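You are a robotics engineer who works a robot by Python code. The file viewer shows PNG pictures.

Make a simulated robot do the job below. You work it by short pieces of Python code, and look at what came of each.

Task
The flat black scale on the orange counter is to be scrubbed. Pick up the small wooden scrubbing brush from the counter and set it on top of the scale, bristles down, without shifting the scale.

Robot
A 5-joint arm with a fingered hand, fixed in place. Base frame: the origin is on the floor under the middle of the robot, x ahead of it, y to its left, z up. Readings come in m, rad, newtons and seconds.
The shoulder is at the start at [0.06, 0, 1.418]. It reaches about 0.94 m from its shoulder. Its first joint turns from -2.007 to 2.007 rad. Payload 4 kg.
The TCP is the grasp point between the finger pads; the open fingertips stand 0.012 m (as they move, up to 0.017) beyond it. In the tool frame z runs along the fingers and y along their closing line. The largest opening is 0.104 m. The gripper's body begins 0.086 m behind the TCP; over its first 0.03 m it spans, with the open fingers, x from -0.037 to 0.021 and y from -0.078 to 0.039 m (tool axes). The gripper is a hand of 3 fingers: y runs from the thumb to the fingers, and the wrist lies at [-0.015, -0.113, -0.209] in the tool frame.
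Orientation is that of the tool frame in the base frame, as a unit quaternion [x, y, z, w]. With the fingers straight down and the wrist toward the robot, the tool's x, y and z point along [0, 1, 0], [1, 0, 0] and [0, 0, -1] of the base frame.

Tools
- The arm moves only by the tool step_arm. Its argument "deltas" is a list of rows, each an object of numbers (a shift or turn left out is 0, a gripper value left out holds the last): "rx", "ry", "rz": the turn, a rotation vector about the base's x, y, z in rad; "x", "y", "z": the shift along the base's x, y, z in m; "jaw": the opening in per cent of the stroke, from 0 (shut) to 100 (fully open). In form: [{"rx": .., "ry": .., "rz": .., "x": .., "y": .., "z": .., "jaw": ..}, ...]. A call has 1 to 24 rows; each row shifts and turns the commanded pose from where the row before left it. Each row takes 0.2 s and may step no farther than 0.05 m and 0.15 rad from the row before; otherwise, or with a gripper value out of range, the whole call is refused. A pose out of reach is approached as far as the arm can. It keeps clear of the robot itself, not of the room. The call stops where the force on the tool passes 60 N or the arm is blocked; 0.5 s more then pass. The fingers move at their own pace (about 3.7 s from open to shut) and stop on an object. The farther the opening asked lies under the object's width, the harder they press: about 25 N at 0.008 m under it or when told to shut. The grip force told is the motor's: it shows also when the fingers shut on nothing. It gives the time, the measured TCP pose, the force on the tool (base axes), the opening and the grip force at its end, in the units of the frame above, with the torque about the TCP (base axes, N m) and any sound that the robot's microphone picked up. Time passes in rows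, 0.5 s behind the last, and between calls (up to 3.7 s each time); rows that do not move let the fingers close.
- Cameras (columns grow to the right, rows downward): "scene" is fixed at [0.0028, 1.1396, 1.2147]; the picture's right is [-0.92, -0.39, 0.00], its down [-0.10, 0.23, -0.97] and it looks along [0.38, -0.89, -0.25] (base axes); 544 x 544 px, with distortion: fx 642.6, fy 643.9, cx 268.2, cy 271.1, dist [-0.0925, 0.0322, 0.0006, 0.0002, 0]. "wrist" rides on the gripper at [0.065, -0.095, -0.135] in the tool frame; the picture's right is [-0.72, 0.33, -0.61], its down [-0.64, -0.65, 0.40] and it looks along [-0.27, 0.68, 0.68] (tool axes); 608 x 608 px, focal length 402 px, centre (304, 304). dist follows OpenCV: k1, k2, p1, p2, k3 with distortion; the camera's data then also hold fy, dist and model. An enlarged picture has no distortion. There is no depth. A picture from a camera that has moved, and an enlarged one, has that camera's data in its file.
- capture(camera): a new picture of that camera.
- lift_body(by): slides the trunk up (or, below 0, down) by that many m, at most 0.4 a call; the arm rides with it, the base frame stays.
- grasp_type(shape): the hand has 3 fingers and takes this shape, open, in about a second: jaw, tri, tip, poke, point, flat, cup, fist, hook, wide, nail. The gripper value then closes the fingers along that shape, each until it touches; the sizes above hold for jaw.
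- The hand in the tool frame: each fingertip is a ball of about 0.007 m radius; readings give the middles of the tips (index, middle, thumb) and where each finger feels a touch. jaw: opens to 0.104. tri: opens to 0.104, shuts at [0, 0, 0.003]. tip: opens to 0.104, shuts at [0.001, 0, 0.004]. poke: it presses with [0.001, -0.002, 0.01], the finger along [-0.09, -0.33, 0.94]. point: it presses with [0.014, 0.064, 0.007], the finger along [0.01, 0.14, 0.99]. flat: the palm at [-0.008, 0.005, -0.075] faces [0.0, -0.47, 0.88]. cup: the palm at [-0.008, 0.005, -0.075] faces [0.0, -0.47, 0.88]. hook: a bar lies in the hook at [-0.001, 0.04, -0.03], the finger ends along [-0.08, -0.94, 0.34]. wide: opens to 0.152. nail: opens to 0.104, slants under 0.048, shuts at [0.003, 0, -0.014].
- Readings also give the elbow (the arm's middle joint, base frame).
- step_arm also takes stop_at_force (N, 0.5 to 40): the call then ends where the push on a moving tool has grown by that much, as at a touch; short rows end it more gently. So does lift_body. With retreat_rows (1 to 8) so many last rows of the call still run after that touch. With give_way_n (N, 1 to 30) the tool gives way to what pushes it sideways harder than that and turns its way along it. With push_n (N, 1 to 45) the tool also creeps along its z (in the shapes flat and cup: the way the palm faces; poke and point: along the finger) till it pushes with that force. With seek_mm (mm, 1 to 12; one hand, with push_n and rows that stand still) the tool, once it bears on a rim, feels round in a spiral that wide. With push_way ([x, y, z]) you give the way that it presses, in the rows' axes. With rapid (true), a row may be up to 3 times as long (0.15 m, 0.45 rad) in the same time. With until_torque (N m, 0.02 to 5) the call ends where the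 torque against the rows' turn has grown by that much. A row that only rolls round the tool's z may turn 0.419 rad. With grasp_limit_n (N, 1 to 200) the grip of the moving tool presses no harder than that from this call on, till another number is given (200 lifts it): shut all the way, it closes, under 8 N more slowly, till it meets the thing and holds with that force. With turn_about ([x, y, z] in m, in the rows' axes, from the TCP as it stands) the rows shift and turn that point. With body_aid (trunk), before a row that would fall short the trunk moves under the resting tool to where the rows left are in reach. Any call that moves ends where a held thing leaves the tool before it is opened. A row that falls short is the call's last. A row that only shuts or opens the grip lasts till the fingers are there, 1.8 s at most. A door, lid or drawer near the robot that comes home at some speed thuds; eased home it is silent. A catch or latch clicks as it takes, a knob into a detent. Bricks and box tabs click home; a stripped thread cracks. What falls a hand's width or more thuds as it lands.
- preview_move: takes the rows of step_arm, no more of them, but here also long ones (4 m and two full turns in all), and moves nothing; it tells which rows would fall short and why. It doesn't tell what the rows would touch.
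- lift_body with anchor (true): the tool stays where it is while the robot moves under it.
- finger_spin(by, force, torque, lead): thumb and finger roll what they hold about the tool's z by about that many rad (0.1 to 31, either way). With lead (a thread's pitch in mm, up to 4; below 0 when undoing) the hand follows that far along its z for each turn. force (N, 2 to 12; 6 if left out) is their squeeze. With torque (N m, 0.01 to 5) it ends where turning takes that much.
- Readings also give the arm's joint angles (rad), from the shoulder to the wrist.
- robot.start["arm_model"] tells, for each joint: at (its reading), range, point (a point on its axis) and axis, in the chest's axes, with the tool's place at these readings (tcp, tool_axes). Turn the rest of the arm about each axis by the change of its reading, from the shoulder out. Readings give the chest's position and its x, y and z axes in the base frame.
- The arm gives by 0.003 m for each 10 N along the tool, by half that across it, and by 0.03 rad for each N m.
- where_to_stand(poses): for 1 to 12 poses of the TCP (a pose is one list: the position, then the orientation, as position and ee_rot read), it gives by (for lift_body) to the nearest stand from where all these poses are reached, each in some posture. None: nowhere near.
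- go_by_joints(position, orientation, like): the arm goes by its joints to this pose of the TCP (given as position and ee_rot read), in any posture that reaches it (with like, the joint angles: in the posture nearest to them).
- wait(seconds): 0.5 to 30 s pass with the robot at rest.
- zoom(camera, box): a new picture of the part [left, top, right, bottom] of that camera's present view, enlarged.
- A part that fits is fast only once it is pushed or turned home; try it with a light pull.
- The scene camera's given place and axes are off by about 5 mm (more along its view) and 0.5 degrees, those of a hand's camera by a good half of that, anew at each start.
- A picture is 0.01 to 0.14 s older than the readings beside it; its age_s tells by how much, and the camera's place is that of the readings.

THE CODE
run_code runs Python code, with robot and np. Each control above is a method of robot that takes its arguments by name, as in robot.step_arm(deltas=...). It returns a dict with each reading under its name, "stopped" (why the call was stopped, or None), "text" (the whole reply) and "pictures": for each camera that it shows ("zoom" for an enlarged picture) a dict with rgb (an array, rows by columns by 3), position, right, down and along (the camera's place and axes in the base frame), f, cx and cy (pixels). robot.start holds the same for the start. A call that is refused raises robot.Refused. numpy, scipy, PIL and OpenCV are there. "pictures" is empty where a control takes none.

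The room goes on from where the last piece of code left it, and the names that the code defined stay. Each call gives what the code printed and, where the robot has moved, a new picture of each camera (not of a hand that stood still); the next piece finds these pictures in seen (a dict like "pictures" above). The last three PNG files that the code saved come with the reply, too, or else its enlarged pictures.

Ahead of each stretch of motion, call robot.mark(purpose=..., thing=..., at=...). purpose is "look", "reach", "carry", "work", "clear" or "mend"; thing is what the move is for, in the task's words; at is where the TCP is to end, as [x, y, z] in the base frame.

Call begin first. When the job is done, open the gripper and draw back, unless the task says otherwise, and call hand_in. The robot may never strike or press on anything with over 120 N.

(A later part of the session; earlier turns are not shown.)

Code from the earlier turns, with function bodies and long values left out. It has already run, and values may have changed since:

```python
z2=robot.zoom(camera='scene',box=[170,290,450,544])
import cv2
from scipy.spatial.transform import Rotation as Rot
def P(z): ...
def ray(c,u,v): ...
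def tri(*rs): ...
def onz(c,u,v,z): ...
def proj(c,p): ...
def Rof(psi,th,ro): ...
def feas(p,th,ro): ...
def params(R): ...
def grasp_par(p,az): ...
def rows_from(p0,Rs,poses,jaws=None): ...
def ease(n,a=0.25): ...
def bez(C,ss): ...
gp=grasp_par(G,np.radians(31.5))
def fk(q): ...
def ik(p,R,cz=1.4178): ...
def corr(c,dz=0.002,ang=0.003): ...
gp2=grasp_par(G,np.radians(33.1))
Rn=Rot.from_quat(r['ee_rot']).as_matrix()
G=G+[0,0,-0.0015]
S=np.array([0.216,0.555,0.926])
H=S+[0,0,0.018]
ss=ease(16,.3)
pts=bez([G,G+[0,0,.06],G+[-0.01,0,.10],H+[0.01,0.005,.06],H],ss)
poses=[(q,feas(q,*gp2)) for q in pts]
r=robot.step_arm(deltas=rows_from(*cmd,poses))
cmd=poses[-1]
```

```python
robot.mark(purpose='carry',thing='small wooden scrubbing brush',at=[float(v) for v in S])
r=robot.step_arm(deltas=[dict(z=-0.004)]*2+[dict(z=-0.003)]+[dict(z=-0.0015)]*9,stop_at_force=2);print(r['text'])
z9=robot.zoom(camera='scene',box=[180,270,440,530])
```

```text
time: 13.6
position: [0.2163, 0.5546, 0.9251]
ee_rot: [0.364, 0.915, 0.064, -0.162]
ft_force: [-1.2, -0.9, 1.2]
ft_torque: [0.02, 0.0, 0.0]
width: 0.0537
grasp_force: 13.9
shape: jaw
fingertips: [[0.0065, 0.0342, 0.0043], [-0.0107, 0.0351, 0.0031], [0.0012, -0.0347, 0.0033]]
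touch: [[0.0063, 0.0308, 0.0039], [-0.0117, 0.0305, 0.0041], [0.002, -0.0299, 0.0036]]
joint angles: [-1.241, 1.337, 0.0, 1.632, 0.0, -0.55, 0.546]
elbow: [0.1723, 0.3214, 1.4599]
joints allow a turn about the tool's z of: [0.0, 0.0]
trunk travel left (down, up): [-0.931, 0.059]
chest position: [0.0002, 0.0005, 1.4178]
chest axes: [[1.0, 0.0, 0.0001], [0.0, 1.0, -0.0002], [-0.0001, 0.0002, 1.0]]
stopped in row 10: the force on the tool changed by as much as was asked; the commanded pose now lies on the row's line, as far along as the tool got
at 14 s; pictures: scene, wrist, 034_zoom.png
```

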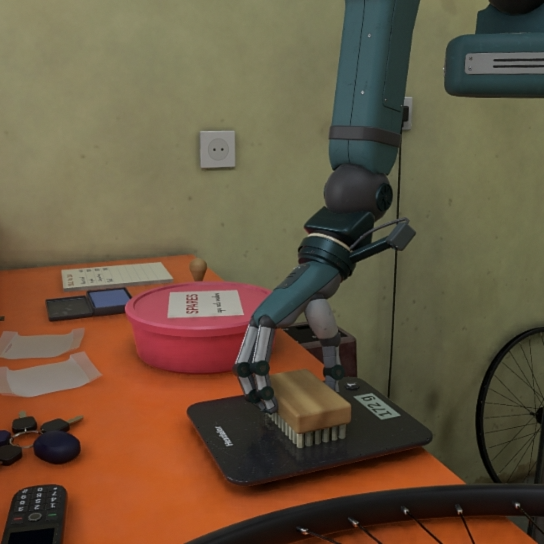

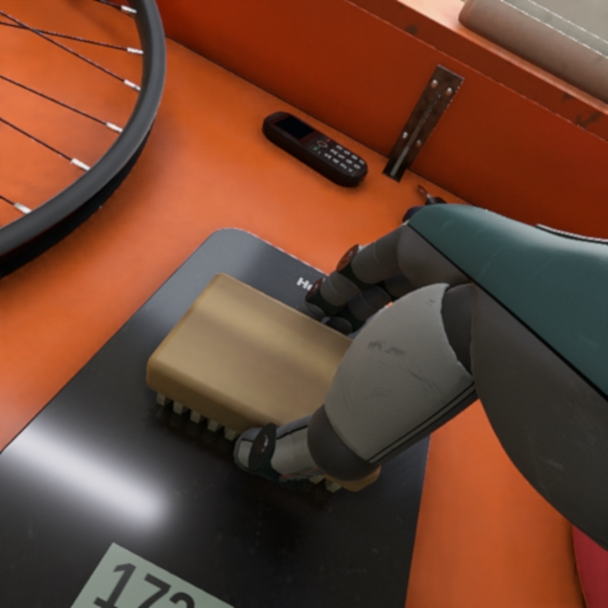

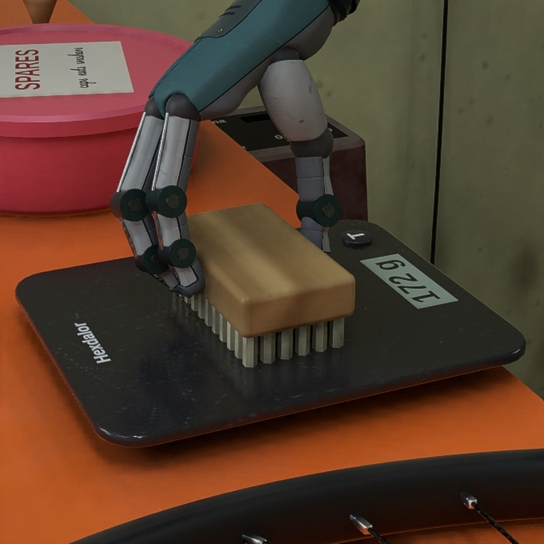

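```python
p=np.array([0.216,0.555,r['position'][2]]);E=p+[-0.012,-0.04,0.14]
robot.mark(purpose='clear',thing='small wooden scrubbing brush',at=[float(v) for v in E])
r=robot.step_arm(deltas=[dict(jaw=85)]);print(r['text'])
if r['width']>0.075:
    pts=bez([p,p+[0,0,.08],E],ease(8,.35))
    poses=[(q,feas(q,*gp2)) for q in pts]
    r=robot.step_arm(deltas=rows_from(p,feas(p,*gp2),poses,[100]*8));print(r['text'])
z10=robot.zoom(camera='scene',box=[170,290,450,544])
A=cv2.cvtColor(P(z2)['rgb'],cv2.COLOR_RGB2GRAY);B=cv2.cvtColor(P(z10)['rgb'],cv2.COLOR_RGB2GRAY)
for (u,v) in [(105,315),(490,315),(130,395)]:
    m=cv2.matchTemplate(B[v-35:v+35,u-35:u+35],A[v-25:v+25,u-25:u+25],cv2.TM_CCOEFF_NORMED);print(np.array(cv2.minMaxLoc(m)[3])-10)
```

```text
time: 14.8
position: [0.2148, 0.5551, 0.9254]
ee_rot: [0.364, 0.915, 0.064, -0.162]
ft_force: [-0.3, 0.1, 0.7]
mean force: [-0.2, 0.14, 0.23]
ft_torque: [-0.01, 0.02, 0.03]
width: 0.091
grasp_force: 0.1
shape: jaw
fingertips: [[0.0062, 0.0522, 0.0044], [-0.0114, 0.0517, 0.0039], [0.0001, -0.0524, 0.0027]]
joint angles: [-1.243, 1.337, 0.0, 1.632, 0.0, -0.55, 0.546]
elbow: [0.1684, 0.3226, 1.4603]
joints allow a turn about the tool's z of: [0.0, 0.0]
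trunk travel left (down, up): [-0.931, 0.059]
chest position: [0.0003, 0.0007, 1.4178]
chest axes: [[1.0, 0.0, 0.0], [0.0, 1.0, -0.0003], [0.0, 0.0003, 1.0]]
time: 16.7
position: [0.2039, 0.5157, 1.0657]
ee_rot: [0.364, 0.915, 0.064, -0.161]
ft_force: [-0.3, -0.8, 0.5]
ft_torque: [-0.01, 0.05, 0.02]
width: 0.0992
grasp_force: 0.2
shape: jaw
fingertips: [[0.0055, 0.0579, 0.0029], [-0.0107, 0.0598, 0.0045], [0.0001, -0.0593, 0.0017]]
joint angles: [-1.239, 0.906, 0.0, 2.04, 0.0, -0.527, 0.545]
elbow: [0.154, 0.2735, 1.5954]
joints allow a turn about the tool's z of: [0.0, 0.0]
trunk travel left (down, up): [-0.931, 0.059]
chest position: [0.0003, 0.0007, 1.4178]
chest axes: [[1.0, 0.0, 0.0], [0.0, 1.0, -0.0003], [0.0, 0.0003, 1.0]]
[0 0]
[0 0]
[0 0]
at 17 s; pictures: scene, wrist, 038_zoom.png
```

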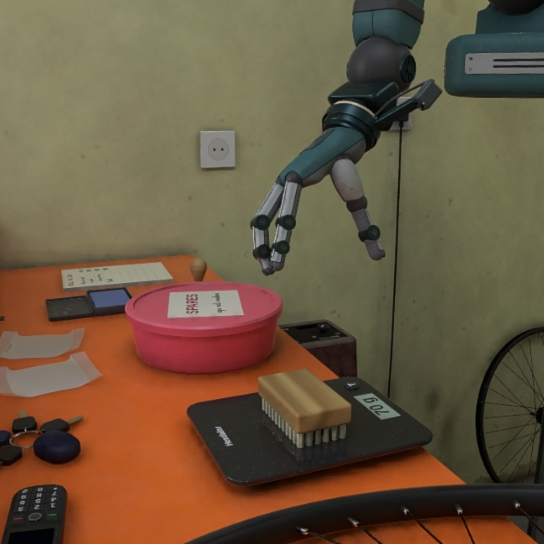

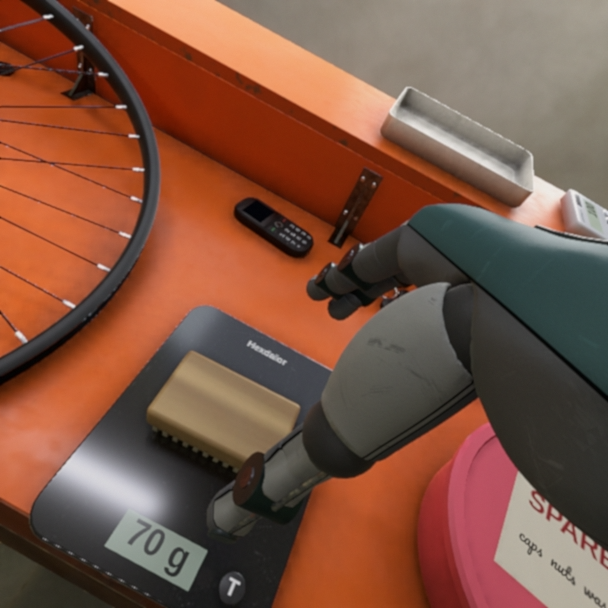

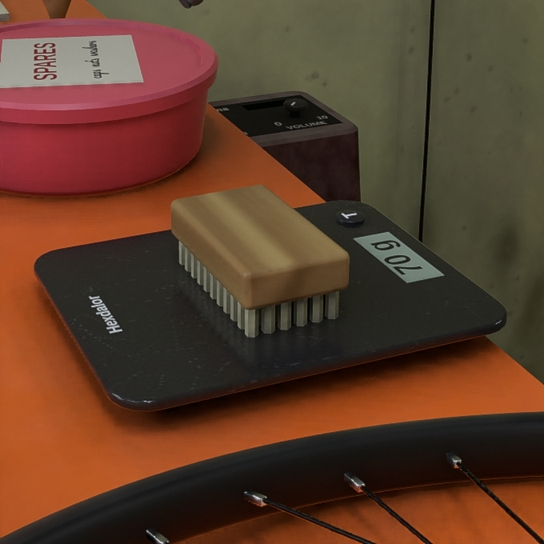

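Request:
hand_in()

```text
Handed in.
```

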